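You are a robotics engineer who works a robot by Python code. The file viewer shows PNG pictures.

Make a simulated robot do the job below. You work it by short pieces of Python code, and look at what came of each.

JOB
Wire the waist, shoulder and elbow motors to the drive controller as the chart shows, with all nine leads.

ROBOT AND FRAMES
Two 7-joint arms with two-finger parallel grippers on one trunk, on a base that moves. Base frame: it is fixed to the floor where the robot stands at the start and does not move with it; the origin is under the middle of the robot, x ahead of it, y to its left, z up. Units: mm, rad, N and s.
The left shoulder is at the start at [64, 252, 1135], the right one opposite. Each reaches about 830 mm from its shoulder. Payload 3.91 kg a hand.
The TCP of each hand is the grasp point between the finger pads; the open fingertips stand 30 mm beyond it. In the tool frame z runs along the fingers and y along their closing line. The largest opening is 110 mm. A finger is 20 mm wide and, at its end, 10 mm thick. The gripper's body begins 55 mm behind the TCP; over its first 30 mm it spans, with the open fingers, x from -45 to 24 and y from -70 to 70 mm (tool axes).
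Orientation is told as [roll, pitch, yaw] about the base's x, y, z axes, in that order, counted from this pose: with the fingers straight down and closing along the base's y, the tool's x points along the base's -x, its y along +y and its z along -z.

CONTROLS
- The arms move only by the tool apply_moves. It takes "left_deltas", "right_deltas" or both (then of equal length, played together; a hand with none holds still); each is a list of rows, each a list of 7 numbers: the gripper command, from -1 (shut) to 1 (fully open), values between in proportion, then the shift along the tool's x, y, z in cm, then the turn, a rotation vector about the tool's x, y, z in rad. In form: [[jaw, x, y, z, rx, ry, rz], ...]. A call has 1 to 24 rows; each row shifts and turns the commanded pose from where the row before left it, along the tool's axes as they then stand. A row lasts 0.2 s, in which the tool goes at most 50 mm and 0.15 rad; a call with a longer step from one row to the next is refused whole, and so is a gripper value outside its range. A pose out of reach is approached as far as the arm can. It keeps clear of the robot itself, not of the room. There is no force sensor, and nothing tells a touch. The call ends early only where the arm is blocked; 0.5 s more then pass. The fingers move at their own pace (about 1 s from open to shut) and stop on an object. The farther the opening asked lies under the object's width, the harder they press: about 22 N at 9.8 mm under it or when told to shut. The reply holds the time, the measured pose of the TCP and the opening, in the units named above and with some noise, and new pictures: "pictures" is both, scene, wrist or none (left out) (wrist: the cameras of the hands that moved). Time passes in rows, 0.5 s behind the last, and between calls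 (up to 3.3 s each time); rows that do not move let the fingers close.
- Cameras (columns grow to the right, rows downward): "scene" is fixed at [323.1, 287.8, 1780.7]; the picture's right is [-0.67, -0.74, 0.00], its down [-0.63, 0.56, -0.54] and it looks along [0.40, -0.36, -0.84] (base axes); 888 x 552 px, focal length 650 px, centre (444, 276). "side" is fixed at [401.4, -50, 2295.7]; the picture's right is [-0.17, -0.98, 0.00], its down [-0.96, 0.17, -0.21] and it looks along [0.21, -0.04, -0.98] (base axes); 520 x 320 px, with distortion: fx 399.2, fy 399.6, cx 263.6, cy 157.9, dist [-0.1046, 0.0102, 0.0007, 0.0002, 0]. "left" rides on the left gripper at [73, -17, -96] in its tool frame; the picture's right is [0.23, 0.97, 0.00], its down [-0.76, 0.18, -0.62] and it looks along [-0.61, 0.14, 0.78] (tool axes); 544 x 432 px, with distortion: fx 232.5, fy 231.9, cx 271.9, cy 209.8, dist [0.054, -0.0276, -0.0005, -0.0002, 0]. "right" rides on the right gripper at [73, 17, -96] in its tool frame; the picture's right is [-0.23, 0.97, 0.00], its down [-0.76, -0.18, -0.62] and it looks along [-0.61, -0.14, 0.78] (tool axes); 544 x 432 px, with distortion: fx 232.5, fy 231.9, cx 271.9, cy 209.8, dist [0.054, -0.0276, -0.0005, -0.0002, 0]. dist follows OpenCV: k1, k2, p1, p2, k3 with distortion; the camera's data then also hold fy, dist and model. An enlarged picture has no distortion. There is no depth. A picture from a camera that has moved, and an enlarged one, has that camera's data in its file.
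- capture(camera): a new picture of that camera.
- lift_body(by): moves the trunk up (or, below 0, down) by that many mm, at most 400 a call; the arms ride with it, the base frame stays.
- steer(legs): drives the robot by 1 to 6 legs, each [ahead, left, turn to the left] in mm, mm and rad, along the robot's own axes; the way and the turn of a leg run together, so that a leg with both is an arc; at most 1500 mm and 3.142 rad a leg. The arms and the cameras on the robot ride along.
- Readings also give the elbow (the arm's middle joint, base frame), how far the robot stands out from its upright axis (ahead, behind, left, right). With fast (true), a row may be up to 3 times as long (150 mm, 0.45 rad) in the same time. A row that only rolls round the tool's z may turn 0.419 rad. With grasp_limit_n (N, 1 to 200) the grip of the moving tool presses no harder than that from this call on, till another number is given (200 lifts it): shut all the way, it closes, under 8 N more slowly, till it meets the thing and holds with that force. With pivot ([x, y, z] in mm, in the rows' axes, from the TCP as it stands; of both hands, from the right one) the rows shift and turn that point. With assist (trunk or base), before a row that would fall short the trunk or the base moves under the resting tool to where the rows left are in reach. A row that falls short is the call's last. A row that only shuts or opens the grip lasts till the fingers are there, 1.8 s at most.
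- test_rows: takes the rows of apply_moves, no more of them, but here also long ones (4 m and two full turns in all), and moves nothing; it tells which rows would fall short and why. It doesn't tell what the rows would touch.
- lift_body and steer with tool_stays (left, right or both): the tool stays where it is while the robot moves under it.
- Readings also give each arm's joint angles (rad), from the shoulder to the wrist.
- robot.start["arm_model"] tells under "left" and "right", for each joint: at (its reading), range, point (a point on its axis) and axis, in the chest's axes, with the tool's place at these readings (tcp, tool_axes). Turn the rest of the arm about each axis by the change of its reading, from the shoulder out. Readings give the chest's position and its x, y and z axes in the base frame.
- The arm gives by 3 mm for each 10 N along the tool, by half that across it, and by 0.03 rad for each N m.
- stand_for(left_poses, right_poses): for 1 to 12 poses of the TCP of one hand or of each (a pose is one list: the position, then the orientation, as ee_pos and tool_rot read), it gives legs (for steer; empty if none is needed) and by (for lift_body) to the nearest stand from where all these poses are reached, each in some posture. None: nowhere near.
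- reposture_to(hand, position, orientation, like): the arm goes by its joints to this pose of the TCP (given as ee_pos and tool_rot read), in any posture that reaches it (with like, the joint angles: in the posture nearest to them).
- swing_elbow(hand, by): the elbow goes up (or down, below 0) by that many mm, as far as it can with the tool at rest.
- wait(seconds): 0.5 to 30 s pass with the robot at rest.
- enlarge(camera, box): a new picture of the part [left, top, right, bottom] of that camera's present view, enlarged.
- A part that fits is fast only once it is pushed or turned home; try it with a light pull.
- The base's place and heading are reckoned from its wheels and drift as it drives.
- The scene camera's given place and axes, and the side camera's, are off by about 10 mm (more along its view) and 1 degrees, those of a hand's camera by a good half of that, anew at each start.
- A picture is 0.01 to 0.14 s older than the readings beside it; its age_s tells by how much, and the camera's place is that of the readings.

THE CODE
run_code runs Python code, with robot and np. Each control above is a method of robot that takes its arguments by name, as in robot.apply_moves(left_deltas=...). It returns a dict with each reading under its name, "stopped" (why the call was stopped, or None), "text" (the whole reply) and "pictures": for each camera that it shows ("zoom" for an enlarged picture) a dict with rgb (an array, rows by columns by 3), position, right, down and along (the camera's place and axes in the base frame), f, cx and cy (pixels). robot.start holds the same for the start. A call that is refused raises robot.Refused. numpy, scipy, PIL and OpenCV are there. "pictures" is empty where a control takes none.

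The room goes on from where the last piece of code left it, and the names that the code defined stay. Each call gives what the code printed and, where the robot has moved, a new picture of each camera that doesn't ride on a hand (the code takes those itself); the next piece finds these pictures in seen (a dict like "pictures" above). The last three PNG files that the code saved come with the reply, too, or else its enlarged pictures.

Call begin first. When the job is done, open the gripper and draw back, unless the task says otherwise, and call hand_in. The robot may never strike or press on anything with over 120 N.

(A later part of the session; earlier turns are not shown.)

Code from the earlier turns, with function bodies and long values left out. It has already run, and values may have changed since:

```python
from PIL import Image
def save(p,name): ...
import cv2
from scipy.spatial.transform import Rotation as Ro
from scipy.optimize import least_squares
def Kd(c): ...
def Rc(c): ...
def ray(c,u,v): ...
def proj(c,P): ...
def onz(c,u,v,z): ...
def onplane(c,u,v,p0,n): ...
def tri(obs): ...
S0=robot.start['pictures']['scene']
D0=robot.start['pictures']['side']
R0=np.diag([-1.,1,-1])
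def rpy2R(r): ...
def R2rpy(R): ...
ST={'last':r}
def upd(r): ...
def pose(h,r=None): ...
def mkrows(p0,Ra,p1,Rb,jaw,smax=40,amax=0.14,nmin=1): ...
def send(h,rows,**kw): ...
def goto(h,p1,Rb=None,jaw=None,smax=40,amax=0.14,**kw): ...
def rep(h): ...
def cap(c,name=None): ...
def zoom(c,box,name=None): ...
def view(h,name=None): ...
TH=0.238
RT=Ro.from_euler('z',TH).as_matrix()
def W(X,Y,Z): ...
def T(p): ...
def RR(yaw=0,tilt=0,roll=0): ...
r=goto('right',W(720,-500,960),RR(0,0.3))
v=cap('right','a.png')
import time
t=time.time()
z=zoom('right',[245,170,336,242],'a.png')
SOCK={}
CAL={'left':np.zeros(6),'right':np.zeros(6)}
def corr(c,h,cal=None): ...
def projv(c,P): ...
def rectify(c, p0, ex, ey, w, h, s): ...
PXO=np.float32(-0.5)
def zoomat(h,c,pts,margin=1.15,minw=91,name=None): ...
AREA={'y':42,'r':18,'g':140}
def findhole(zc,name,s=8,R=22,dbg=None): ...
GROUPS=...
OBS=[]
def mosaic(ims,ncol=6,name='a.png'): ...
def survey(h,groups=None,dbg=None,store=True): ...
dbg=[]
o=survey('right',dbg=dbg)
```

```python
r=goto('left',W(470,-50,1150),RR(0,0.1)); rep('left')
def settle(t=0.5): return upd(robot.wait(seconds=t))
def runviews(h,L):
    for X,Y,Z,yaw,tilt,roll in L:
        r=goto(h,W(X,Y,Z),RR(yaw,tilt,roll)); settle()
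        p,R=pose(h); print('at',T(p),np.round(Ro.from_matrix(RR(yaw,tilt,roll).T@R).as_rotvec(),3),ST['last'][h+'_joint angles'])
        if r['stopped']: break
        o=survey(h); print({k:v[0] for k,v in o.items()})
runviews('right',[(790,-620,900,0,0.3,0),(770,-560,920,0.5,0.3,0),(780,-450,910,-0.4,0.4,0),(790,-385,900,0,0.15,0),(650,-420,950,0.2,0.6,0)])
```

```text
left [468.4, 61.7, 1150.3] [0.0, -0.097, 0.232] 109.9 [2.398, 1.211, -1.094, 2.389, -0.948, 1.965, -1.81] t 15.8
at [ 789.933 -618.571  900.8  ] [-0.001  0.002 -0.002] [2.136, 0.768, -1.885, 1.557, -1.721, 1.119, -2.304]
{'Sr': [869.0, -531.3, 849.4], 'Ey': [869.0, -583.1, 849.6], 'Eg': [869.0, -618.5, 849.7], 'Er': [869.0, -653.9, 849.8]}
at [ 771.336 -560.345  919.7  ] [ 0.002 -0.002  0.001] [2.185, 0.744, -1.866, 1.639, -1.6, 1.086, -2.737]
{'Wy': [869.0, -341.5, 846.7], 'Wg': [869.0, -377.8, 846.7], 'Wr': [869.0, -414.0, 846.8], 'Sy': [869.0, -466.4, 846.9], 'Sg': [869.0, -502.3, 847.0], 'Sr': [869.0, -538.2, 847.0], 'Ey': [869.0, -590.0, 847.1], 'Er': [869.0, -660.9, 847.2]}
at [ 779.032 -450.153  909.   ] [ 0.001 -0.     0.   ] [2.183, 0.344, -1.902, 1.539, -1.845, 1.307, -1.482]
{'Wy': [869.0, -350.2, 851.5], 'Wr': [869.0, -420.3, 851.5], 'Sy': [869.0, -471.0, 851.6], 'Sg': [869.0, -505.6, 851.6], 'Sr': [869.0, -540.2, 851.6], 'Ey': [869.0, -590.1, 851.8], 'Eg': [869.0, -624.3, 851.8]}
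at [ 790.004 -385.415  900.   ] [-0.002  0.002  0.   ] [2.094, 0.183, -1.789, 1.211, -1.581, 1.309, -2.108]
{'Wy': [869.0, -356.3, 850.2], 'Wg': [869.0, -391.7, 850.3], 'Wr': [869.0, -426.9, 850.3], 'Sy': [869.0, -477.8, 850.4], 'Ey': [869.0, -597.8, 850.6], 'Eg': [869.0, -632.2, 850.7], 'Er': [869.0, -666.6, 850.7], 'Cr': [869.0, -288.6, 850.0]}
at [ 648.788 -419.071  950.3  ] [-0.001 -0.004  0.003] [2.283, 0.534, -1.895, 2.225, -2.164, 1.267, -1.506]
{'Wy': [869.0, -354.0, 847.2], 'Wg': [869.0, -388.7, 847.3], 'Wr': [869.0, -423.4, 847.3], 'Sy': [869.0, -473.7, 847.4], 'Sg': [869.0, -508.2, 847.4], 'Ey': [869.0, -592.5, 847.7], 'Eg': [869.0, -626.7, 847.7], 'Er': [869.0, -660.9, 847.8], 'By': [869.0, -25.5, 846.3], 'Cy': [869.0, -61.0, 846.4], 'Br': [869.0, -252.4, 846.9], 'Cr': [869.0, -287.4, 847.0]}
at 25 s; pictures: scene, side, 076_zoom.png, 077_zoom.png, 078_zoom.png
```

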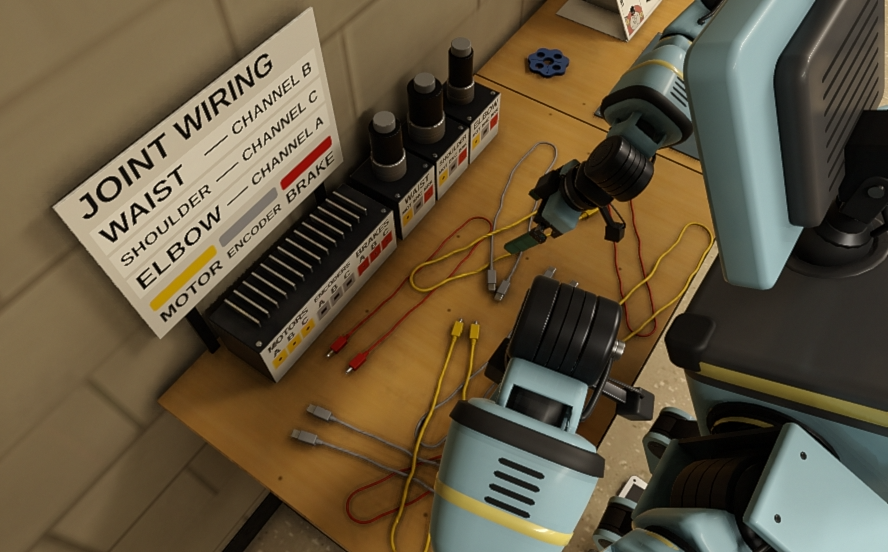

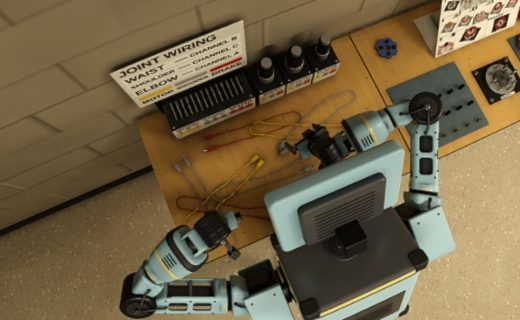

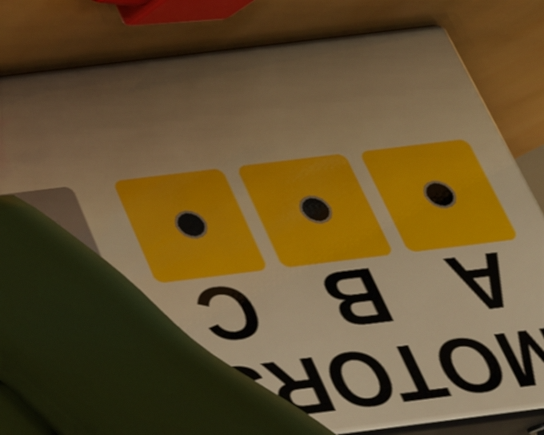

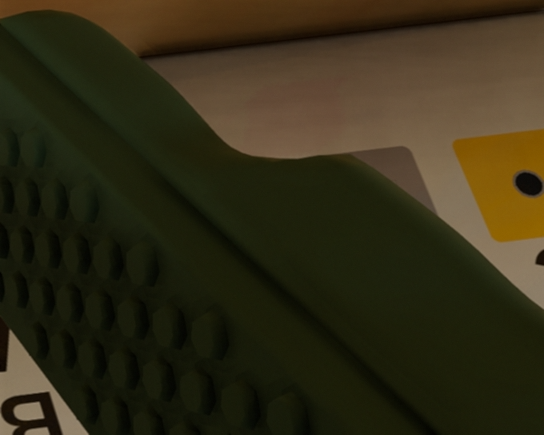

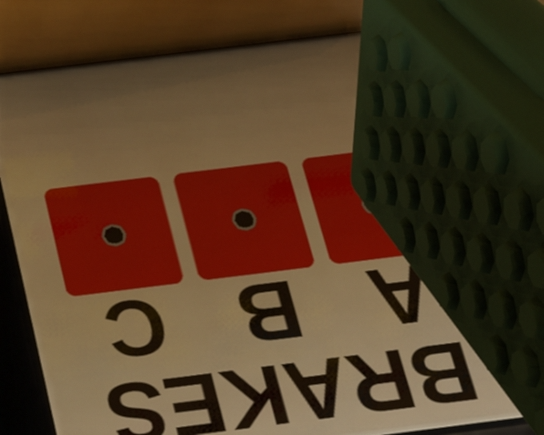

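```python
def ba(hands=('right',),verbose=True,obs=None,update=True):
    obs=obs or [o for o in OBS if o[0] in hands]
    names=sorted({o[1] for o in obs}); idx={n:i for i,n in enumerate(names)}
    Rs=np.array([Rc(o[2]) for o in obs]); Ps=np.array([o[2]['position'] for o in obs],float); xy=np.array([o[3] for o in obs])
    hi=np.array([hands.index(o[0]) for o in obs]); ni=np.array([idx[o[1]] for o in obs]); nh=len(hands)
    S0_=np.array([SOCK[n] for n in names])
    def res(x,raw=False):
        cal=x[:6*nh].reshape(nh,6); S=x[6*nh:].reshape(-1,3)
        Q=np.einsum('ni,nij->nj',S[ni]@RT.T-Ps,Rs)-cal[hi,:3]
        Rm=Ro.from_rotvec(cal[:,3:]).as_matrix()
        Q=np.einsum('ni,nij->nj',Q,Rm[hi])
        e=(Q[:,:2]/Q[:,2:]-xy)*Q[:,2:]
        if raw: return e
        return np.r_[e.ravel(),(cal[:,:3]/6*0.2).ravel(),(cal[:,3:]/0.012*0.2).ravel(),(S-S0_).ravel()*0.002,(S[:,0]-S[:,0].mean())*0.02]
    x0=np.r_[np.concatenate([CAL[h] for h in hands]),S0_.ravel()]
    s=least_squares(res,x0,loss='soft_l1',f_scale=0.4)
    e=res(s.x,True)
    cov=np.linalg.inv(s.jac.T@s.jac)*np.mean(e**2)
    if update:
        for k,h in enumerate(hands): CAL[h]=s.x[6*k:6*k+6]
        for n in names: SOCK[n]=s.x[6*nh+3*idx[n]:][:3].copy()
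    if verbose:
        print('rms',np.sqrt(np.mean(e**2)),'max',np.abs(e).max(),len(obs))
        for k,h in enumerate(hands): print(h,s.x[6*k:6*k+3],np.degrees(s.x[6*k+3:6*k+6]),'sd',np.sqrt(np.diag(cov))[6*k:6*k+3])
        for n in names: print(n,s.x[6*nh+3*idx[n]:][:3].round(2),(ni==idx[n]).sum(),np.abs(e[ni==idx[n]]).max().round(2))
    return e
e=ba()
```

```text
rms 0.29112305404555133 max 0.7230869346969511 47
right [-4.422 -0.795 13.277] [-0.348 -0.592 -0.063] sd [0.383 0.558 0.546]
Br [ 867.97 -268.19  848.74] 2 0.29
By [867.31 -55.13 848.83] 1 0.0
Cr [ 866.94 -302.17  849.28] 3 0.63
Cy [867.25 -88.35 848.94] 1 0.0
Eg [ 866.23 -625.9   850.91] 5 0.7
Er [ 866.34 -658.8   850.74] 4 0.57
Ey [ 866.33 -593.06  850.76] 6 0.72
Sg [ 866.87 -512.42  850.28] 4 0.5
Sr [ 865.95 -545.34  850.92] 4 0.65
Sy [ 866.95 -479.37  850.16] 5 0.53
Wg [ 867.   -398.15  849.85] 3 0.34
Wr [ 867.11 -431.25  849.87] 5 0.57
Wy [ 867.32 -364.7   849.64] 4 0.7
at 25 s; pictures: none, as the robot has not moved
```

```python
for j,c in enumerate('ygr'):
    for k,ch in enumerate('ABC'): SOCK[ch+c]=np.array([867.2,-235.5+(2-j)*106.8-33.2*k,849.])
runviews('right',[(760,-270,920,0.2,0.4,0),(740,-230,930,0.6,0.4,0),(740,-330,960,0.0,0.3,0.4),(740,-480,960,0.0,0.3,-0.4),(780,-520,980,0.0,-0.1,0),(800,-510,880,0,0.35,0),(760,-420,930,-0.9,0.3,0),(740,-600,930,0.9,0.3,0),(700,-500,900,0,0.7,0)])
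e=ba()
mosaic([np.zeros((4,4,3),np.uint8)])
```

```text
at [ 760.066 -269.592  918.8  ] [ 0.003 -0.003 -0.006] [2.131, 0.005, -1.799, 1.326, -1.815, 1.203, -1.951]
{'Wr': [867.1, -433.5, 850.3], 'Sy': [866.9, -481.9, 850.6], 'Sg': [866.9, -515.1, 850.7], 'Ay': [867.2, -21.4, 849.1], 'Bg': [867.2, -162.3, 849.6], 'Cg': [867.2, -195.7, 849.6], 'Ar': [867.2, -236.2, 849.7], 'Br': [867.2, -269.6, 849.8], 'Cr': [867.2, -303.1, 849.9]}
at [ 740.606 -230.194  929.9  ] [ 0.002 -0.     0.004] [2.119, -0.017, -1.747, 1.323, -1.745, 1.126, -2.337]
{'Wy': [867.3, -367.2, 849.1], 'Ay': [867.2, -22.0, 848.1], 'By': [867.2, -55.5, 848.2], 'Cy': [867.2, -88.7, 848.3], 'Ag': [867.2, -129.1, 848.4], 'Bg': [867.2, -162.6, 848.6], 'Cg': [867.2, -196.0, 848.7], 'Ar': [867.2, -236.5, 848.7], 'Cr': [867.2, -303.3, 848.9]}
at [ 740.56  -331.334  960.7  ] [ 0.     0.004 -0.   ] [2.121, 0.37, -1.653, 1.628, -1.662, 1.037, -1.913]
{'Wy': [867.3, -366.5, 849.2], 'Sr': [866.0, -546.1, 850.7], 'Ay': [867.2, -23.7, 848.3], 'By': [867.2, -56.9, 848.4], 'Cy': [867.2, -90.1, 848.5], 'Bg': [867.2, -163.5, 848.7], 'Cg': [867.2, -196.7, 848.7], 'Ar': [867.2, -236.9, 848.9], 'Br': [867.2, -270.1, 849.1], 'Cr': [867.2, -303.2, 849.1]}
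at [ 741.402 -479.715  959.4  ] [-0.002 -0.003 -0.001] [2.323, 0.323, -1.951, 1.627, -1.719, 1.567, -1.813]
{'Sy': [866.9, -479.7, 850.3], 'Sg': [866.9, -512.8, 850.5], 'Sr': [866.0, -545.5, 851.3], 'Ey': [866.3, -593.6, 851.3], 'Eg': [866.2, -626.5, 851.5], 'Er': [866.3, -659.5, 851.5]}
at [ 778.679 -521.172  978.6  ] [-0.008  0.001  0.003] [2.21, 0.438, -1.747, 1.206, -1.321, 1.593, -2.398]
{'Wr': [867.1, -431.1, 849.5], 'Sy': [866.9, -479.3, 850.2], 'Sg': [866.9, -512.4, 850.6], 'Sr': [866.0, -545.2, 852.2], 'Ey': [866.3, -593.0, 852.0], 'Eg': [866.2, -625.7, 852.5], 'Cr': [867.2, -300.9, 848.0]}
at [ 800.521 -509.183  881.6  ] [ 0.006  0.005 -0.002] [2.11, 0.525, -1.887, 1.515, -1.815, 1.114, -2.066]
{'Wy': [867.3, -364.5, 848.9], 'Sy': [866.9, -479.3, 849.4], 'Sg': [866.9, -512.3, 849.6], 'Sr': [866.0, -545.1, 850.2], 'Ey': [866.3, -593.1, 850.2]}
at [ 759.084 -420.824  930.1  ] [-0.007 -0.002  0.001] [2.157, 0.23, -1.801, 1.408, -1.698, 1.525, -1.066]
{'Wy': [867.3, -365.8, 847.7], 'Wr': [867.1, -432.7, 848.1], 'Sy': [866.9, -481.3, 848.5], 'Sg': [866.9, -514.5, 848.7], 'Sr': [866.0, -546.7, 849.6], 'Ey': [866.3, -595.5, 849.4], 'Eg': [866.2, -628.4, 849.7], 'Er': [866.3, -661.7, 849.7]}
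at [ 741.509 -581.921  929.2  ] [ 0.055 -0.003  0.169] [2.175, 0.869, -1.81, 1.74, -1.555, 1.121, -3.005]
{'Wy': [867.3, -363.4, 850.3], 'Wg': [867.0, -397.1, 850.7], 'Wr': [867.1, -430.2, 850.7], 'Sy': [866.9, -478.5, 851.0], 'Sg': [866.9, -511.7, 851.2], 'Sr': [866.0, -545.2, 851.9], 'Ey': [866.3, -592.9, 851.8], 'Er': [866.3, -658.8, 852.0], 'Cg': [867.2, -193.0, 849.7], 'Ar': [867.2, -233.6, 849.9], 'Br': [867.2, -267.0, 850.1], 'Cr': [867.2, -300.2, 850.1]}
at [ 699.924 -500.111  901.4  ] [ 0.001  0.008 -0.006] [2.009, 0.73, -1.813, 2.147, -2.454, 1.323, -1.55]
{'Wr': [867.1, -430.9, 851.0], 'Sy': [866.9, -479.1, 851.1], 'Sg': [866.9, -512.2, 851.3], 'Sr': [866.0, -545.0, 851.6], 'Ey': [866.3, -593.1, 851.6], 'Br': [867.2, -268.1, 850.6], 'Cr': [867.2, -301.3, 850.6]}
rms 0.4408538665782078 max 1.2717048870050984 120
right [-3.855 -1.928 13.941] [-0.224 -0.529 -0.079] sd [0.365 0.454 0.267]
Ag [ 865.72 -128.84  847.19] 1 0.0
Ar [ 864.66 -235.99  849.05] 4 0.66
Ay [867.57 -19.81 846.27] 3 0.9
Bg [ 867.07 -161.37  847.18] 3 0.58
Br [ 864.85 -268.93  849.14] 6 0.95
By [866.1  -55.07 847.14] 3 0.43
Cg [ 864.47 -196.01  848.97] 4 0.56
Cr [ 864.65 -302.03  849.22] 9 0.82
Cy [865.87 -88.52 847.36] 3 0.49
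Eg [ 866.38 -625.2   849.04] 8 1.0
Er [ 866.45 -658.12  849.  ] 7 1.12
Ey [ 866.23 -592.12  849.1 ] 12 1.0
Sg [ 865.31 -511.38  849.6 ] 11 0.99
Sr [ 865.64 -544.28  849.42] 11 0.76
Sy [ 865.41 -478.45  849.37] 12 1.05
Wg [ 865.87 -397.08  848.67] 4 0.73
Wr [ 865.29 -430.41  849.33] 10 0.93
Wy [ 865.37 -364.67  848.85] 9 1.27
at 45 s; pictures: scene, side
```

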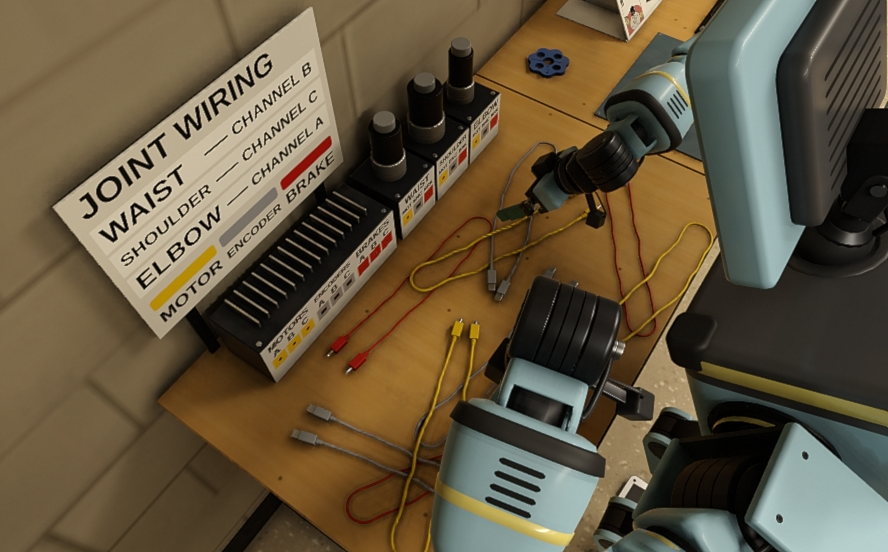

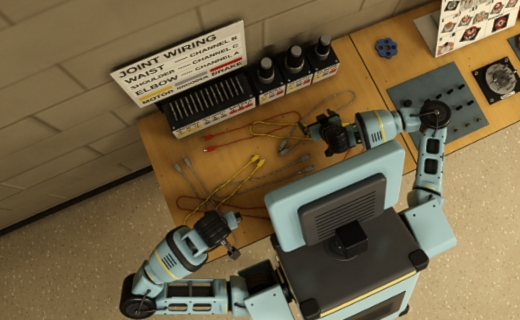

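```python
def viewkey(o): return (o[0],tuple(np.round(np.array(o[2]['position'])/4)))
def groupviews(obs):
    vs=[];vi=[]
    for o in obs:
        p=np.array(o[2]['position'])
        if not vs or vs[-1][0]!=o[0] or np.linalg.norm(vs[-1][1]-p)>2: vs.append((o[0],p))
        vi.append(len(vs)-1)
    return np.array(vi),len(vs)
def ba2(obs,hands,fitf=False,sp=1.0,sr=0.002,sig=0.05):
    names=sorted({o[1] for o in obs}); idx={n:i for i,n in enumerate(names)}
    Rs=np.array([Rc(o[2]) for o in obs]); Ps=np.array([o[2]['position'] for o in obs],float); xy=np.array([o[3] for o in obs])
    hi=np.array([hands.index(o[0]) for o in obs]); ni=np.array([idx[o[1]] for o in obs]); nh=len(hands)
    vi,nv=groupviews(obs); S0_=np.array([SOCK[n] for n in names]); ns=len(names)
    def un(x): return x[:6*nh].reshape(nh,6),x[6*nh:6*nh+3*ns].reshape(-1,3),x[6*nh+3*ns:6*nh+3*ns+6*nv].reshape(nv,6),x[-2:]
    def res(x,raw=False):
        cal,S,V,ff=un(x)
        D=S[ni]@RT.T-Ps-V[vi,:3]@RT.T
        D=D-np.cross(V[vi,3:]@RT.T,D)
        Q=np.einsum('ni,nij->nj',D,Rs)-cal[hi,:3]
        Q=np.einsum('ni,nij->nj',Q,Ro.from_rotvec(cal[:,3:]).as_matrix()[hi])
        e=(Q[:,:2]/Q[:,2:]*(1+ff)-xy)*Q[:,2:]
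        if raw: return e
        return np.r_[e.ravel()/sig,(cal[:,:3]/8).ravel(),(cal[:,3:]/0.012).ravel(),(S-S0_).ravel()*0.02,(V[:,:3]/sp).ravel(),(V[:,3:]/sr).ravel(),ff/(0.03 if fitf else 1e-6)]
    x0=np.r_[np.concatenate([CAL[h] for h in hands]),S0_.ravel(),np.zeros(6*nv+2)]
    s=least_squares(res,x0,loss='soft_l1',f_scale=2.5,x_scale='jac'); e=res(s.x,True); cal,S,V,ff=un(s.x)
    print('rms',np.sqrt(np.mean(e**2)),np.abs(e).max(),'ff',ff*100,'cost',s.cost)
    for c in cal: print(c[:3],np.degrees(c[3:]))
    return cal,dict(zip(names,S)),V
for ft in (False,True):
    cal,S,V=ba2(OBS,('right',),ft)
    print(np.c_[V[:,:3],V[:,3:]*1000].round(2))
    for n in sorted(S,key=lambda n:-S[n][1]): print(n,S[n].round(2))
print(ST['last']['text'])
```

```text
rms 0.014774078750478077 0.0396125608306661 ff [-0. -0.] cost 18.948424420272126
[-4.66  -1.712 13.282] [-0.272 -0.321 -0.055]
[[-0.07  0.37  0.15 -0.62 -0.09 -0.02]
 [ 0.39 -0.33  0.28  0.76 -0.37 -0.54]
 [-0.3   0.31  0.53 -1.64 -0.24  1.24]
 [-0.08 -0.72 -0.51  0.19  0.39 -0.16]
 [-0.86  0.02  0.66  0.48  0.03  0.03]
 [-0.33 -0.72  0.48 -0.21 -0.44 -0.64]
 [ 0.47  0.21 -0.65 -0.26  0.29  0.5 ]
 [ 0.65 -0.08  0.13  1.36 -0.47  2.33]
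 [-0.76  0.61  0.26 -1.02  0.3   0.57]
 [ 0.26  0.3  -0.15  0.19 -0.04 -0.35]
 [ 0.01 -0.18 -0.59  0.53  0.34 -0.33]
 [-0.36  0.18  0.79  0.13 -0.37  0.14]
 [ 0.47 -0.   -0.12 -0.64 -0.21 -1.28]
 [ 0.58  0.17 -0.79  0.41  0.3  -0.24]
 [-0.11 -0.16 -0.46  0.57  0.55 -1.23]]
Ay [863.31 -23.48 849.52]
By [863.49 -56.53 849.53]
Cy [863.61 -89.54 849.56]
Ag [ 865.86 -128.06  848.27]
Bg [ 863.87 -162.6   849.7 ]
Cg [ 863.89 -195.63  849.78]
Ar [ 864.23 -235.55  849.69]
Br [ 864.43 -268.53  849.72]
Cr [ 864.57 -301.5   849.73]
Wy [ 864.85 -364.4   849.82]
Wg [ 865.05 -397.37  849.8 ]
Wr [ 865.23 -430.35  849.77]
Sy [ 865.44 -478.3   849.82]
Sg [ 865.61 -511.26  849.82]
Sr [ 865.74 -544.24  849.81]
Ey [ 865.93 -592.13  849.86]
Eg [ 866.06 -625.06  849.88]
Er [ 866.22 -658.03  849.88]
rms 0.01463901781988853 0.038901193216514036 ff [-0.24  -0.271] cost 18.373352403010447
[-4.775 -1.664 14.127] [-0.228 -0.32  -0.058]
[[ 0.07  0.28  0.09 -0.55 -0.14  0.17]
 [ 0.34 -0.34  0.29  0.74 -0.36 -0.46]
 [-0.36  0.31  0.54 -1.77 -0.21  0.76]
 [-0.18 -0.71 -0.47  0.28  0.41  0.42]
 [-0.89  0.04  0.7   0.53  0.02  0.12]
 [-0.14 -0.72  0.41 -0.2  -0.46 -0.78]
 [ 0.44  0.22 -0.68 -0.25  0.33  0.43]
 [ 0.53 -0.01  0.14  1.25 -0.42  1.69]
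 [-0.69  0.68  0.24 -1.21  0.27 -0.11]
 [ 0.32  0.26 -0.22  0.1  -0.02  0.3 ]
 [ 0.17 -0.25 -0.62  0.66  0.2  -0.24]
 [-0.48  0.17  0.81  0.16 -0.33  0.3 ]
 [ 0.42  0.09  0.05 -0.36 -0.28 -0.87]
 [ 0.49  0.2  -0.76  0.19  0.33 -0.91]
 [-0.08 -0.25 -0.52  0.54  0.61 -1.  ]]
Ay [863.51 -23.46 849.16]
By [863.69 -56.53 849.18]
Cy [863.8  -89.56 849.22]
Ag [ 865.85 -128.24  848.05]
Bg [ 864.05 -162.67  849.36]
Cg [ 864.06 -195.71  849.45]
Ar [ 864.41 -235.63  849.37]
Br [ 864.62 -268.62  849.39]
Cr [ 864.76 -301.6   849.4 ]
Wy [ 865.04 -364.51  849.5 ]
Wg [ 865.24 -397.48  849.48]
Wr [ 865.42 -430.47  849.45]
Sy [ 865.63 -478.43  849.5 ]
Sg [ 865.8  -511.39  849.5 ]
Sr [ 865.92 -544.37  849.5 ]
Ey [ 866.1  -592.27  849.56]
Eg [ 866.23 -625.19  849.58]
Er [ 866.37 -658.16  849.59]
clock: 45.4
left_ee_pos: [468.1, 63.7, 1149.5]
left_tool_rot: [0.0, -0.097, 0.232]
left_width: 109.9
left_joint angles: [2.45, 1.216, -1.148, 2.386, -0.944, 1.951, -1.819]
left_elbow: [312.3, 296.1, 1195.7]
right_ee_pos: [798.1, -321.0, 901.4]
right_tool_rot: [-0.006, -0.692, 0.246]
right_width: 110.1
right_joint angles: [2.009, 0.73, -1.813, 2.147, -2.454, 1.323, -1.55]
right_elbow: [678.3, -653.3, 1113.3]
trunk travel left (down, up): [-398.0, 116.0]
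robot x, y, heading: [254.6, -287.8, 0.227]
stands out: [550.0, 292.0, 624.0, 522.0]
chest position: [299.0, -275.3, 1141.0]
chest axes: [[0.8665, 0.202, -0.4565], [-0.2271, 0.9739, -0.0001], [0.4446, 0.1037, 0.8897]]
at 45 s; pictures: none, as the robot has not moved
```

```python
cal,S,V=ba2(OBS,('right',),False); CAL['right']=cal[0]
YS=dict(zip('Ay By Cy Ag Bg Cg Ar Br Cr Wy Wg Wr Sy Sg Sr Ey Eg Er'.split(),[0,-33,-66,-106,-139,-172,-212,-245,-278,-341,-374,-407,-455,-488,-521,-569,-602,-635]))
ns=[n for n in S if n!='Ag']; Pw=np.array([W(*S[n]) for n in ns]); y=np.array([YS[n] for n in ns],float)
A=np.c_[np.ones(len(y)),y]; co=np.linalg.lstsq(A,Pw,rcond=None)[0]; print(co,np.linalg.norm(co[1]),np.abs(A@co-Pw).max())
TH=float(np.arctan2(-co[1,0],co[1,1])); RT=Ro.from_euler('z',TH).as_matrix(); print(TH)
o=T(co[0]+co[1]*(-320)); 
for n in YS: SOCK[n]=np.array([o[0],o[1]+320+YS[n],o[2]])
print(SOCK['Ay'],SOCK['Er']); XF=o[0]; ZS=o[2]
r=goto('right',W(600,-620,1050),RR(0,0.3)); rep('right')
runviews('left',[(720,-120,970,0,0.3,0),(790,-60,900,0,0.3,0),(760,-100,930,-0.6,0.3,0),(780,-200,910,0.4,0.4,0),(790,-300,900,0,0.15,0),(740,-200,960,0,0.3,0.4),(740,-330,960,0,0.3,-0.4),(780,-150,980,0,-0.1,0),(760,-250,930,0.9,0.3,0),(750,-400,930,-0.5,0.4,0),(690,-200,900,0,0.7,0)])
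mosaic([np.zeros((4,4,3),np.uint8)])
```

```text
rms 0.014774078750478077 0.0396125608306661 ff [-0. -0.] cost 18.948424420272126
[-4.66  -1.712 13.282] [-0.272 -0.321 -0.055]
[[844.509 180.536 849.576]
 [ -0.24    0.97   -0.001]] 0.9991741129729559 0.17965502959742707
0.24269954492899784
[863.146 -27.446 849.742] [ 863.146 -662.446  849.742]
right [730.3, -457.6, 1048.8] [0.002, -0.309, 0.243] 110.1 [2.334, 1.154, -1.58, 2.293, -1.583, 1.553, -2.016] t 47.1
at [ 720.869 -118.412  969.4  ] [-0.002 -0.    -0.009] [1.963, 0.833, -1.45, 1.899, -1.857, 1.51, -2.061]
{'Wy': [863.1, -373.0, 839.7], 'Ay': [863.1, -24.4, 841.2], 'By': [863.1, -57.8, 841.0], 'Cy': [863.1, -91.3, 840.9], 'Ag': [863.1, -131.9, 840.6], 'Bg': [863.1, -165.6, 840.5], 'Cg': [863.1, -199.4, 840.4], 'Cr': [863.1, -308.1, 840.0]}
at [789.986 -62.278 901.1  ] [-0.    -0.002  0.002] [1.854, 0.815, -1.482, 1.576, -1.911, 1.316, -2.339]
{'Ay': [863.1, -24.1, 843.2], 'By': [863.1, -58.0, 843.2], 'Cy': [863.1, -91.9, 843.1], 'Ar': [863.1, -242.9, 842.6]}
at [760.287 -99.429 929.7  ] [ 0.003 -0.001  0.001] [1.878, 0.853, -1.442, 1.684, -1.74, 1.304, -2.899]
{'Ay': [863.1, -24.2, 843.6], 'Cy': [863.1, -91.1, 843.0], 'Ag': [863.1, -131.8, 842.7], 'Bg': [863.1, -165.5, 842.4], 'Cg': [863.1, -199.3, 842.1], 'Ar': [863.1, -240.3, 841.8], 'Br': [863.1, -274.2, 841.6], 'Cr': [863.1, -308.3, 841.3]}
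at [ 779.312 -199.844  910.8  ] [-0.001 -0.005  0.001] [1.876, 0.478, -1.51, 1.592, -2.115, 1.546, -1.611]
{'Ay': [863.1, -25.8, 843.0], 'By': [863.1, -58.8, 842.9], 'Cy': [863.1, -91.8, 842.9], 'Ag': [863.1, -131.9, 842.8], 'Bg': [863.1, -165.2, 842.8], 'Cg': [863.1, -198.5, 842.8], 'Br': [863.1, -272.4, 842.6], 'Cr': [863.1, -305.9, 842.6]}
at [ 789.41  -299.285  898.   ] [-0.001 -0.001  0.001] [1.876, 0.195, -1.471, 1.199, -1.869, 1.497, -2.131]
{'Wy': [863.1, -368.6, 842.4], 'Sy': [863.1, -487.3, 842.0], 'Ay': [863.1, -20.0, 843.3], 'By': [863.1, -53.4, 843.3], 'Cy': [863.1, -86.8, 843.2], 'Ar': [863.1, -235.6, 842.7], 'Br': [863.1, -269.5, 842.6], 'Cr': [863.1, -303.4, 842.5]}
at [ 741.48  -201.192  961.6  ] [ 0.     0.003 -0.004] [2.063, 0.387, -1.655, 1.625, -1.944, 1.792, -1.857]
{'Ay': [863.1, -20.7, 842.9], 'By': [863.1, -54.2, 842.9], 'Cy': [863.1, -87.6, 842.8], 'Ag': [863.1, -128.1, 842.7], 'Bg': [863.1, -161.7, 842.6], 'Cg': [863.1, -195.2, 842.6]}
at [ 737.794 -329.259  958.6  ] [0.    0.001 0.   ] [1.861, 0.433, -1.365, 1.674, -1.85, 1.237, -1.965]
{'Wy': [863.1, -369.7, 840.8], 'Wg': [863.1, -403.3, 840.6], 'Wr': [863.1, -437.1, 840.3], 'Sy': [863.1, -486.3, 840.0], 'Ey': [863.1, -604.0, 839.0], 'Eg': [863.1, -638.3, 838.8], 'Er': [863.1, -672.6, 838.5], 'Cy': [863.1, -92.7, 842.7], 'Br': [863.1, -272.4, 841.4], 'Cr': [863.1, -305.8, 841.2]}
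at [ 782.376 -150.02   981.3  ] [0.001 0.001 0.005] [2.021, 0.471, -1.426, 1.203, -1.566, 1.766, -2.395]
{'Wy': [863.1, -376.2, 837.9], 'Ay': [863.1, -22.2, 839.4], 'By': [863.1, -56.1, 839.3], 'Cy': [863.1, -90.1, 839.2], 'Ag': [863.1, -131.2, 838.9], 'Bg': [863.1, -165.4, 838.8], 'Cg': [863.1, -199.6, 838.7], 'Ar': [863.1, -241.3, 838.4]}
at [ 760.17  -250.529  929.8  ] [-0.001  0.    -0.   ] [1.972, 0.286, -1.546, 1.424, -1.902, 1.705, -1.107]
{'Cy': [863.1, -92.8, 844.0], 'Ag': [863.1, -132.8, 844.0], 'Bg': [863.1, -165.9, 844.1], 'Cg': [863.1, -199.0, 844.0], 'Cr': [863.1, -306.3, 843.9]}
at [ 748.92  -400.831  929.8  ] [-0.002 -0.002 -0.002] [1.983, 0.14, -1.59, 1.442, -1.929, 1.271, -2.269]
{'Wy': [863.1, -365.6, 842.2], 'Wg': [863.1, -399.0, 841.9], 'Wr': [863.1, -432.5, 841.7], 'Sy': [863.1, -481.3, 841.4], 'Sg': [863.1, -515.1, 841.1], 'Sr': [863.1, -548.9, 840.9], 'Ar': [863.1, -235.5, 843.0], 'Br': [863.1, -268.7, 842.8], 'Cr': [863.1, -301.9, 842.6]}
at [ 691.125 -199.439  900.3  ] [-0.003  0.005 -0.001] [1.916, 0.698, -1.73, 2.164, -2.491, 1.422, -1.531]
{'Wg': [863.1, -401.1, 842.9], 'Wr': [863.1, -434.5, 842.8], 'Cy': [863.1, -92.6, 843.6], 'Ag': [863.1, -132.4, 843.5], 'Bg': [863.1, -165.3, 843.5], 'Cg': [863.1, -198.3, 843.4], 'Ar': [863.1, -238.3, 843.2], 'Br': [863.1, -271.4, 843.1]}
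at 71 s; pictures: scene, side
```

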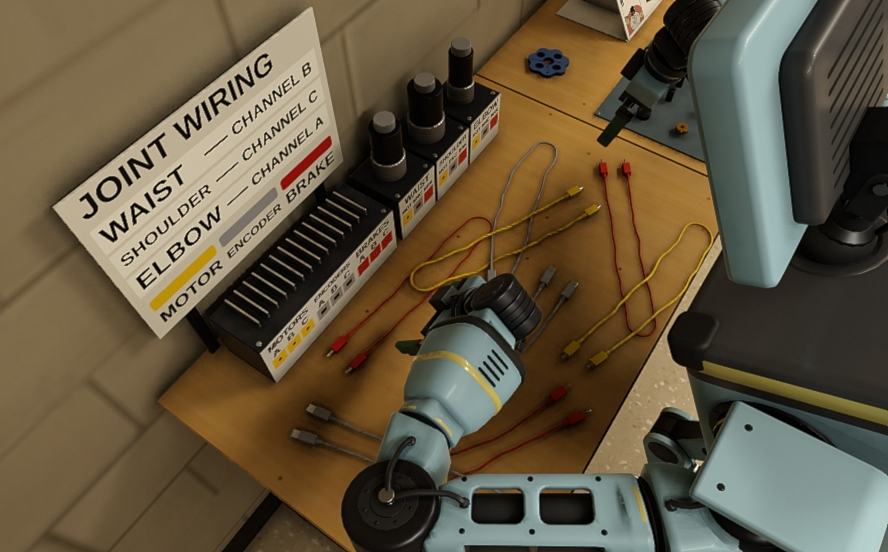

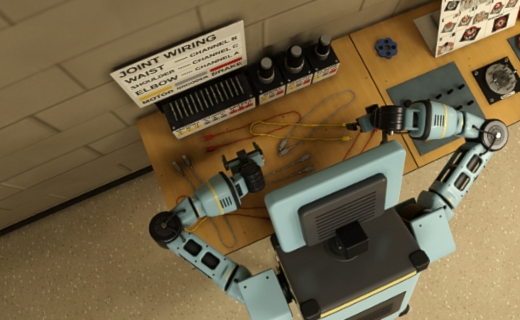

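```python
import pickle
cal,S,V=ba2([o for o in OBS if o[0]=='left'],('left',),False)
print(np.c_[V[:,:3],V[:,3:]*1000].round(2))
for n in sorted(S,key=lambda n:-S[n][1]): print(n,(S[n]-SOCK[n]).round(2))
CAL['left']=cal[0]
cal,S,V=ba2(OBS,('left','right'),False)
print(np.c_[V[:,:3],V[:,3:]*1000].round(2))
for n in sorted(S,key=lambda n:-S[n][1]): print(n,(S[n]-SOCK[n]).round(2))
pickle.dump((OBS,CAL,SOCK,TH),open('cal.pkl','wb'))
```

```text
rms 0.012376939602161217 0.03839244544751571 ff [-0. -0.] cost 11.999219754164805
[-2.282  5.128 -0.273] [-0.455  0.337 -0.096]
[[ 0.4  -0.71  0.48  0.01 -0.76  0.72]
 [ 1.15 -0.32 -0.88  0.13  0.07 -0.82]
 [ 0.25  0.51 -0.17  0.18 -0.02 -0.12]
 [-0.82  0.28  0.87 -0.37 -0.2  -0.81]
 [ 0.75  0.23 -1.05  0.18  0.23  0.52]
 [ 0.    0.01 -0.43 -1.24  0.36  0.32]
 [-0.45 -0.02  1.22 -0.61 -0.67  0.2 ]
 [-0.8  -0.15 -0.05  1.05  0.74  0.61]
 [-0.05 -0.2  -0.65  0.16  0.41 -0.24]
 [ 0.45  0.37  0.26  0.3  -0.47  0.28]
 [-0.88 -0.03  0.41  0.36 -0.22 -0.28]]
Ay [0.12 1.55 1.94]
By [0.15 1.59 1.88]
Cy [0.12 1.66 1.81]
Ag [0.09 1.74 1.71]
Bg [0.08 1.79 1.72]
Cg [0.05 1.85 1.65]
Ar [0.05 1.89 1.52]
Br [0.06 1.96 1.48]
Cr [-0.03  2.05  1.47]
Wy [-0.01  2.23  1.4 ]
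Wg [-0.01  2.35  1.33]
Wr [-0.11  2.45  1.31]
Sy [-0.28  2.76  1.38]
Sg [1.35 1.76 0.19]
Sr [1.37 1.55 0.09]
Ey [ 1.29  1.16 -0.27]
Eg [ 1.28  1.06 -0.33]
Er [ 1.28  1.   -0.39]
rms 0.016158627721020752 0.04917708262854857 ff [-0. -0.] cost 38.273554327547984
[-3.058  4.447 -0.313] [-0.419  0.324 -0.16 ]
[-3.965 -1.289 12.967] [-0.256 -0.302 -0.001]
[[-0.13  0.36  0.14 -0.63 -0.04  0.03]
 [ 0.31 -0.37  0.14  0.73 -0.24 -0.6 ]
 [-0.02  0.34  0.46 -1.64 -0.34  1.05]
 [-0.32 -0.56 -0.55  0.3   0.52 -0.15]
 [-0.95  0.11  0.74  0.64  0.02  0.34]
 [-0.17 -0.66  0.51 -0.09 -0.57 -0.79]
 [ 0.61  0.41 -0.48 -0.2   0.09  0.47]
 [ 1.05  0.21  0.34  1.6  -0.85  2.21]
 [-0.72  0.91  0.23 -0.88  0.3   0.65]
 [ 0.12  0.21  0.06  0.13 -0.13 -0.4 ]
 [-0.19 -0.26 -0.49  0.7   0.47  0.09]
 [-0.34  0.25  0.7   0.1  -0.32  0.07]
 [-0.08  0.41 -0.07 -0.16  0.09 -1.07]
 [ 0.94  0.22 -0.82  0.52  0.14 -0.49]
 [ 0.02 -0.07 -0.54  0.52  0.59 -1.52]
 [ 0.33 -0.56  0.45  0.03 -0.68  0.78]
 [ 1.18 -0.13 -1.15  0.21  0.2  -0.52]
 [ 0.7   0.41 -0.29  0.01 -0.18  0.34]
 [-1.14  0.12  0.74 -0.34 -0.   -0.64]
 [ 0.97 -0.04 -1.09  0.03  0.16  0.28]
 [-0.12 -0.34 -0.2  -1.21  0.26  0.28]
 [-0.31 -0.02  1.09 -0.97 -0.67  0.01]
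 [-0.49  0.03 -0.16  0.82  0.54  0.2 ]
 [-0.74 -0.65 -0.64 -0.1   0.82 -0.23]
 [ 0.79 -0.19  0.47  0.05 -0.82  0.01]
 [-1.26 -0.14  0.33  0.49 -0.03 -0.01]]
Ay [0.26 0.97 0.72]
By [0.3  0.93 0.69]
Cy [0.27 0.91 0.68]
Ag [0.24 0.9  0.64]
Bg [0.26 0.87 0.67]
Cg [0.22 0.86 0.66]
Ar [0.27 0.82 0.57]
Br [0.3  0.81 0.57]
Cr [0.26 0.81 0.56]
Wy [0.25 0.85 0.6 ]
Wg [0.28 0.86 0.54]
Wr [0.27 0.83 0.5 ]
Sy [0.25 0.85 0.5 ]
Sg [0.26 0.88 0.46]
Sr [0.22 0.87 0.43]
Ey [0.2  0.93 0.41]
Eg [0.18 0.98 0.39]
Er [0.2  0.95 0.34]
at 71 s; pictures: none, as the robot has not moved
```

```python
CAL['left']=cal[0];CAL['right']=cal[1]
for n in SOCK: SOCK[n]=SOCK[n]+[0.25,0.87,0.55]
XF,_,ZS=SOCK['Ay']
# refine scene camera against sockets + hand-measured things
def topmap(c,X0=360,X1=900,Y0=-830,Y1=150,z=803,s=1.2,grid=50):
    p0=W((X0+X1)/2,(Y0+Y1)/2,z)
    im,P=rectify(c,p0,-RT[:,1],-RT[:,0],Y1-Y0,X1-X0,s)
    return im
def gridon(im,X0,X1,Y0,Y1,s,grid=50):
    im=im.copy()
    for X in range(int(np.ceil(X0/grid))*grid,int(X1),grid):
        v=int((X1-X)*s); cv2.line(im,(0,v),(8,v),(255,255,255)); cv2.putText(im,str(X),(10,v+4),0,0.4,(255,255,255))
        for Y in range(int(np.ceil(Y0/grid))*grid,int(Y1),grid): cv2.drawMarker(im,(int((Y1-Y)*s),v),(0,255,255),0,4)
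    for Y in range(int(np.ceil(Y0/grid))*grid,int(Y1),grid):
        u=int((Y1-Y)*s); cv2.putText(im,str(Y),(u-14,12),0,0.38,(255,255,255))
    return im
im=gridon(topmap(S0),360,900,-830,150,1.2); Image.fromarray(im).save('a.png')
im=gridon(topmap(D0),360,900,-830,150,1.2); Image.fromarray(im).save('b.png')
for n,(u,v) in dict(Ay=(281,360),Cr=(387,241),Wy=(408,217),Er=(495,121)).items(): print(n,proj(S0,W(*SOCK[n])),(u,v))
```

```text
Ay [273.32 348.9 ] (281, 360)
Cr [379.138 231.859] (387, 241)
Wy [400.029 208.752] (408, 217)
Er [485.689 114.006] (495, 121)
at 71 s; pictures: a.png, b.png
```

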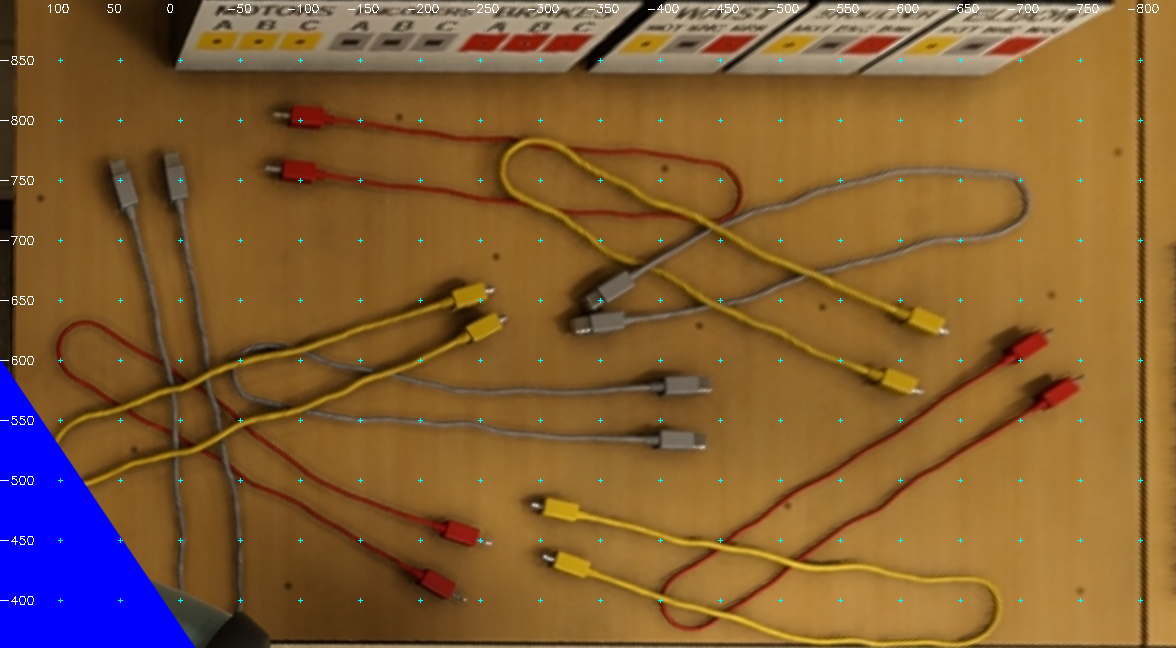

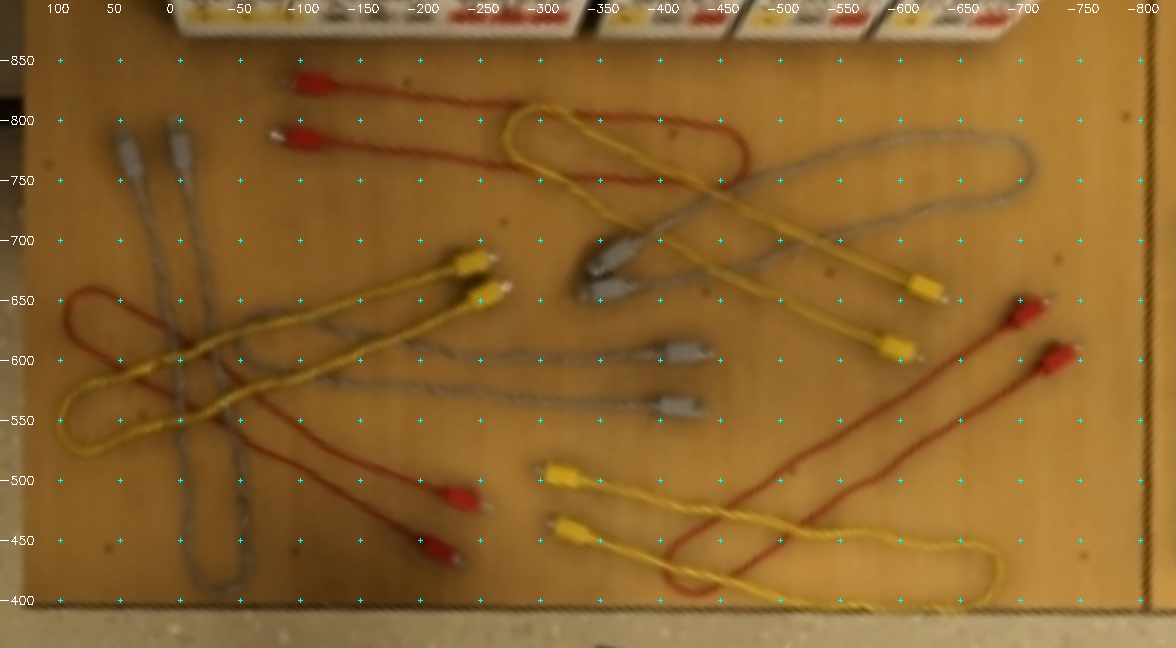

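```python
O=np.zeros(3)
def W(X,Y,Z): return RT@np.array([X,Y,Z],float)+O
def T(p): return (np.array(p,float)-O)@RT
def rep(h):
    r=ST['last'];p,R=pose(h); e=Ro.from_matrix(RT.T@R@R0).as_euler('xyz')
    print(h,'T',T(p).round(1),'roll,tilt,yaw',(e*[1,-1,1]).round(3),'w',r[h+'_width'],r[h+'_joint angles'],'t',r['clock'])
goto('left',W(600,-50,1050),RR(0,0.2)); rep('left')
goto('right',W(640,-590,950),RR(-1.9,0.0)); settle(); rep('right')
c=cap('right','a.png')
pa=[W(655+dx,-622+dy,807) for dx in(-35,35) for dy in (-35,35)]
za=zoomat('right',c,pa,1.0,name='b.png')
```

```text
left T [ 598.9  -47.3 1049.8] roll,tilt,yaw [-0.001  0.208 -0.004] w 109.9 [2.232, 1.182, -1.463, 2.246, -1.511, 1.653, -2.066] t 72.8
right T [ 640.5 -592.1  950.6] roll,tilt,yaw [-0.003  0.001 -1.907] w 110.1 [2.107, 0.918, -1.676, 1.972, -1.541, 1.517, -0.199] t 76.5
at 76 s; pictures: scene, side, a.png, b.png
```

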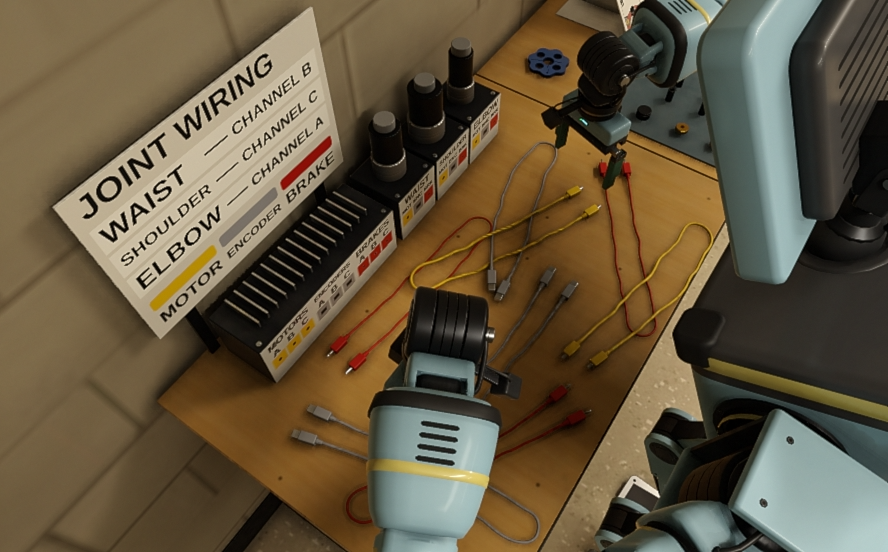

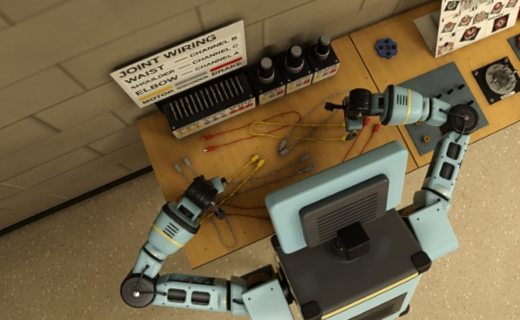

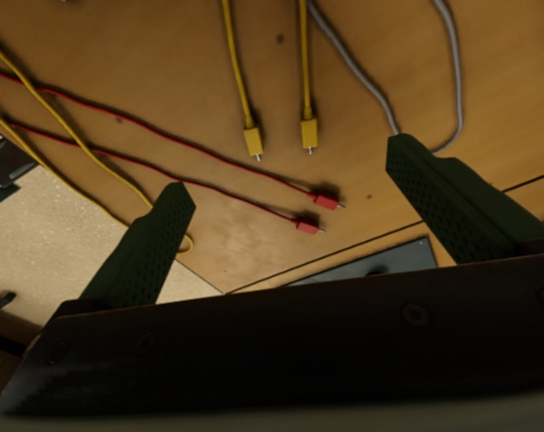

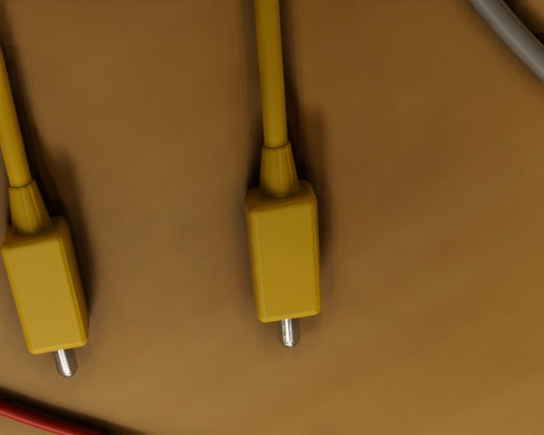

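```python
PV=[corr(za,'right')]
ims=[]
for (X,Y,Z,yaw,tilt) in [(630,-680,900,-1.9,-0.1),(650,-620,870,-3.47,0.4),(640,-620,870,-0.33,0.4)]:
    p,R=pose('right')
    goto('right',W(X,Y,max(Z,900)),RR(yaw,tilt)); goto('right',W(X,Y,Z),RR(yaw,tilt)); settle(); rep('right')
    c=cap('right')
    pa=[W(655+dx,-622+dy,807) for dx in(-25,25) for dy in (-30,30)]
    z=zoomat('right',c,pa,1.0); PV.append(corr(z,'right')); save(z,'v%d.png'%len(PV))
```

```text
right T [ 629.  -680.1  900.4] roll,tilt,yaw [ 0.001 -0.097 -1.9  ] w 110.1 [2.025, 1.19, -1.677, 1.981, -1.585, 1.37, -0.466] t 78.6
right T [ 650.  -618.9  870.7] roll,tilt,yaw [0.    0.392 2.814] w 110.1 [1.997, 0.84, -1.763, 1.59, -1.264, 1.545, 1.025] t 82.7
right T [ 640.9 -621.   869.7] roll,tilt,yaw [ 0.002  0.399 -0.332] w 110.1 [2.215, 0.984, -2.049, 2.21, -2.124, 1.258, -1.464] t 89.0
at 89 s; pictures: scene, side, v2.png, v3.png, v4.png
```

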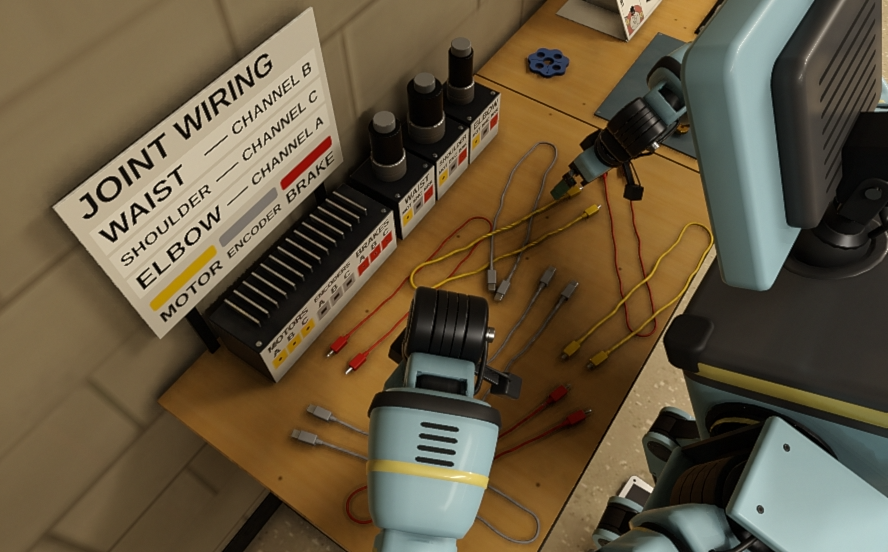

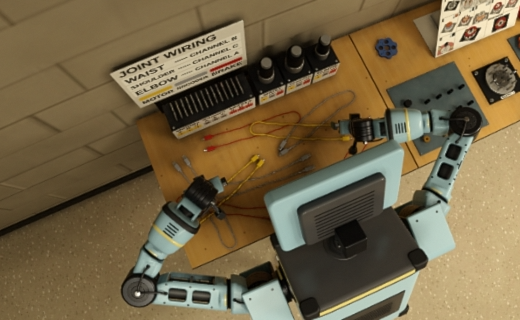

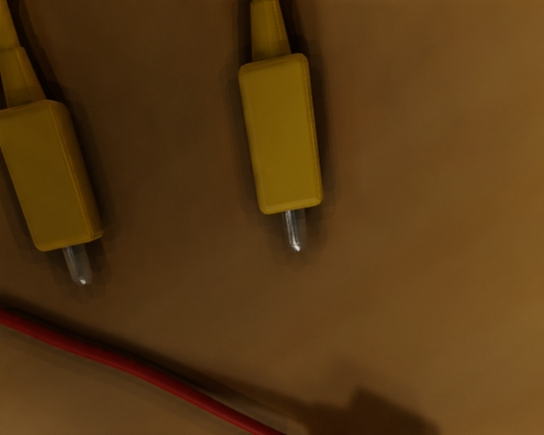

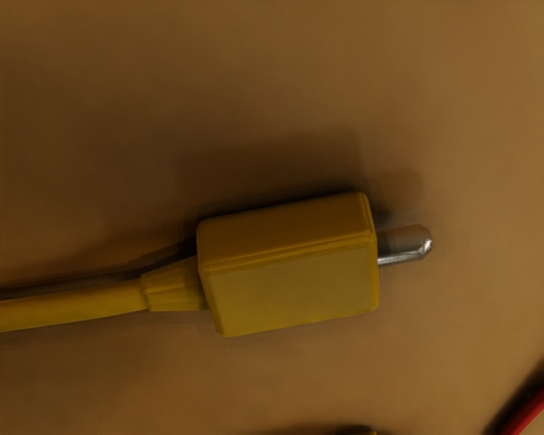

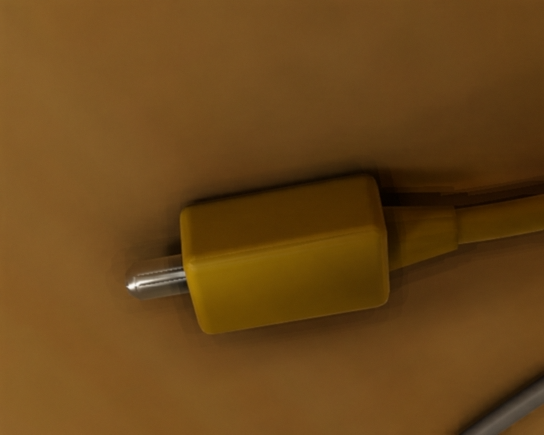

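```python
def triT(obs):
    p,e=tri([(c,u+0.5,v+0.5) for c,u,v in obs]); return T(p).round(2),e
print('tip',triT([(PV[0],289,345),(PV[1],297,252),(PV[2],433,241),(PV[3],125,284)]))
print('relief end',triT([(PV[0],276,147),(PV[2],144,293),(PV[3],457,225)]))
print('top front A',triT([(PV[0],320,314),(PV[1],323,203),(PV[2],376,232),(PV[3],205,334)]))
print('top front B',triT([(PV[0],260,321),(PV[1],263,213),(PV[2],380,308),(PV[3],185,265)]))
print('top rear A',triT([(PV[0],317,198),(PV[1],307,60),(PV[2],203,264),(PV[3],388,302)]))
print('top rear B',triT([(PV[0],248,207),(PV[1],240,70),(PV[2],222,336),(PV[3],385,226)]))
ims=[]
for c in PV:
    f=cv2.GaussianBlur(np.asarray(c['rgb']).astype(np.float32),(0,0),1.2)+4
    a=np.log(f[...,1]/f[...,0]); b=np.log(f[...,2]/f[...,1])
    ims.append(np.dstack([np.clip((a+0.7)*350,0,255)]*3).astype(np.uint8)); ims.append(np.dstack([np.clip((b+2)*120,0,255)]*3).astype(np.uint8))
mosaic([cv2.resize(i,None,fx=0.6,fy=0.6) for i in ims],4)
```

```text
tip (array([ 645.89, -644.33,  806.97]), [1.1, 0.3, 0.7, 1.4])
relief end (array([ 664.25, -600.56,  807.42]), [2.0, 0.2, 1.9])
top front A (array([ 656.44, -638.29,  812.31]), [1.3, 0.6, 0.6, 1.8])
top front B (array([ 643.62, -632.7 ,  812.44]), [1.0, 0.5, 0.8, 1.5])
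top rear A (array([ 666.95, -613.72,  812.32]), [1.5, 0.7, 0.6, 2.2])
top rear B (array([ 653.79, -607.79,  812.26]), [1.2, 0.7, 0.7, 1.9])
at 89 s; pictures: a.png
```

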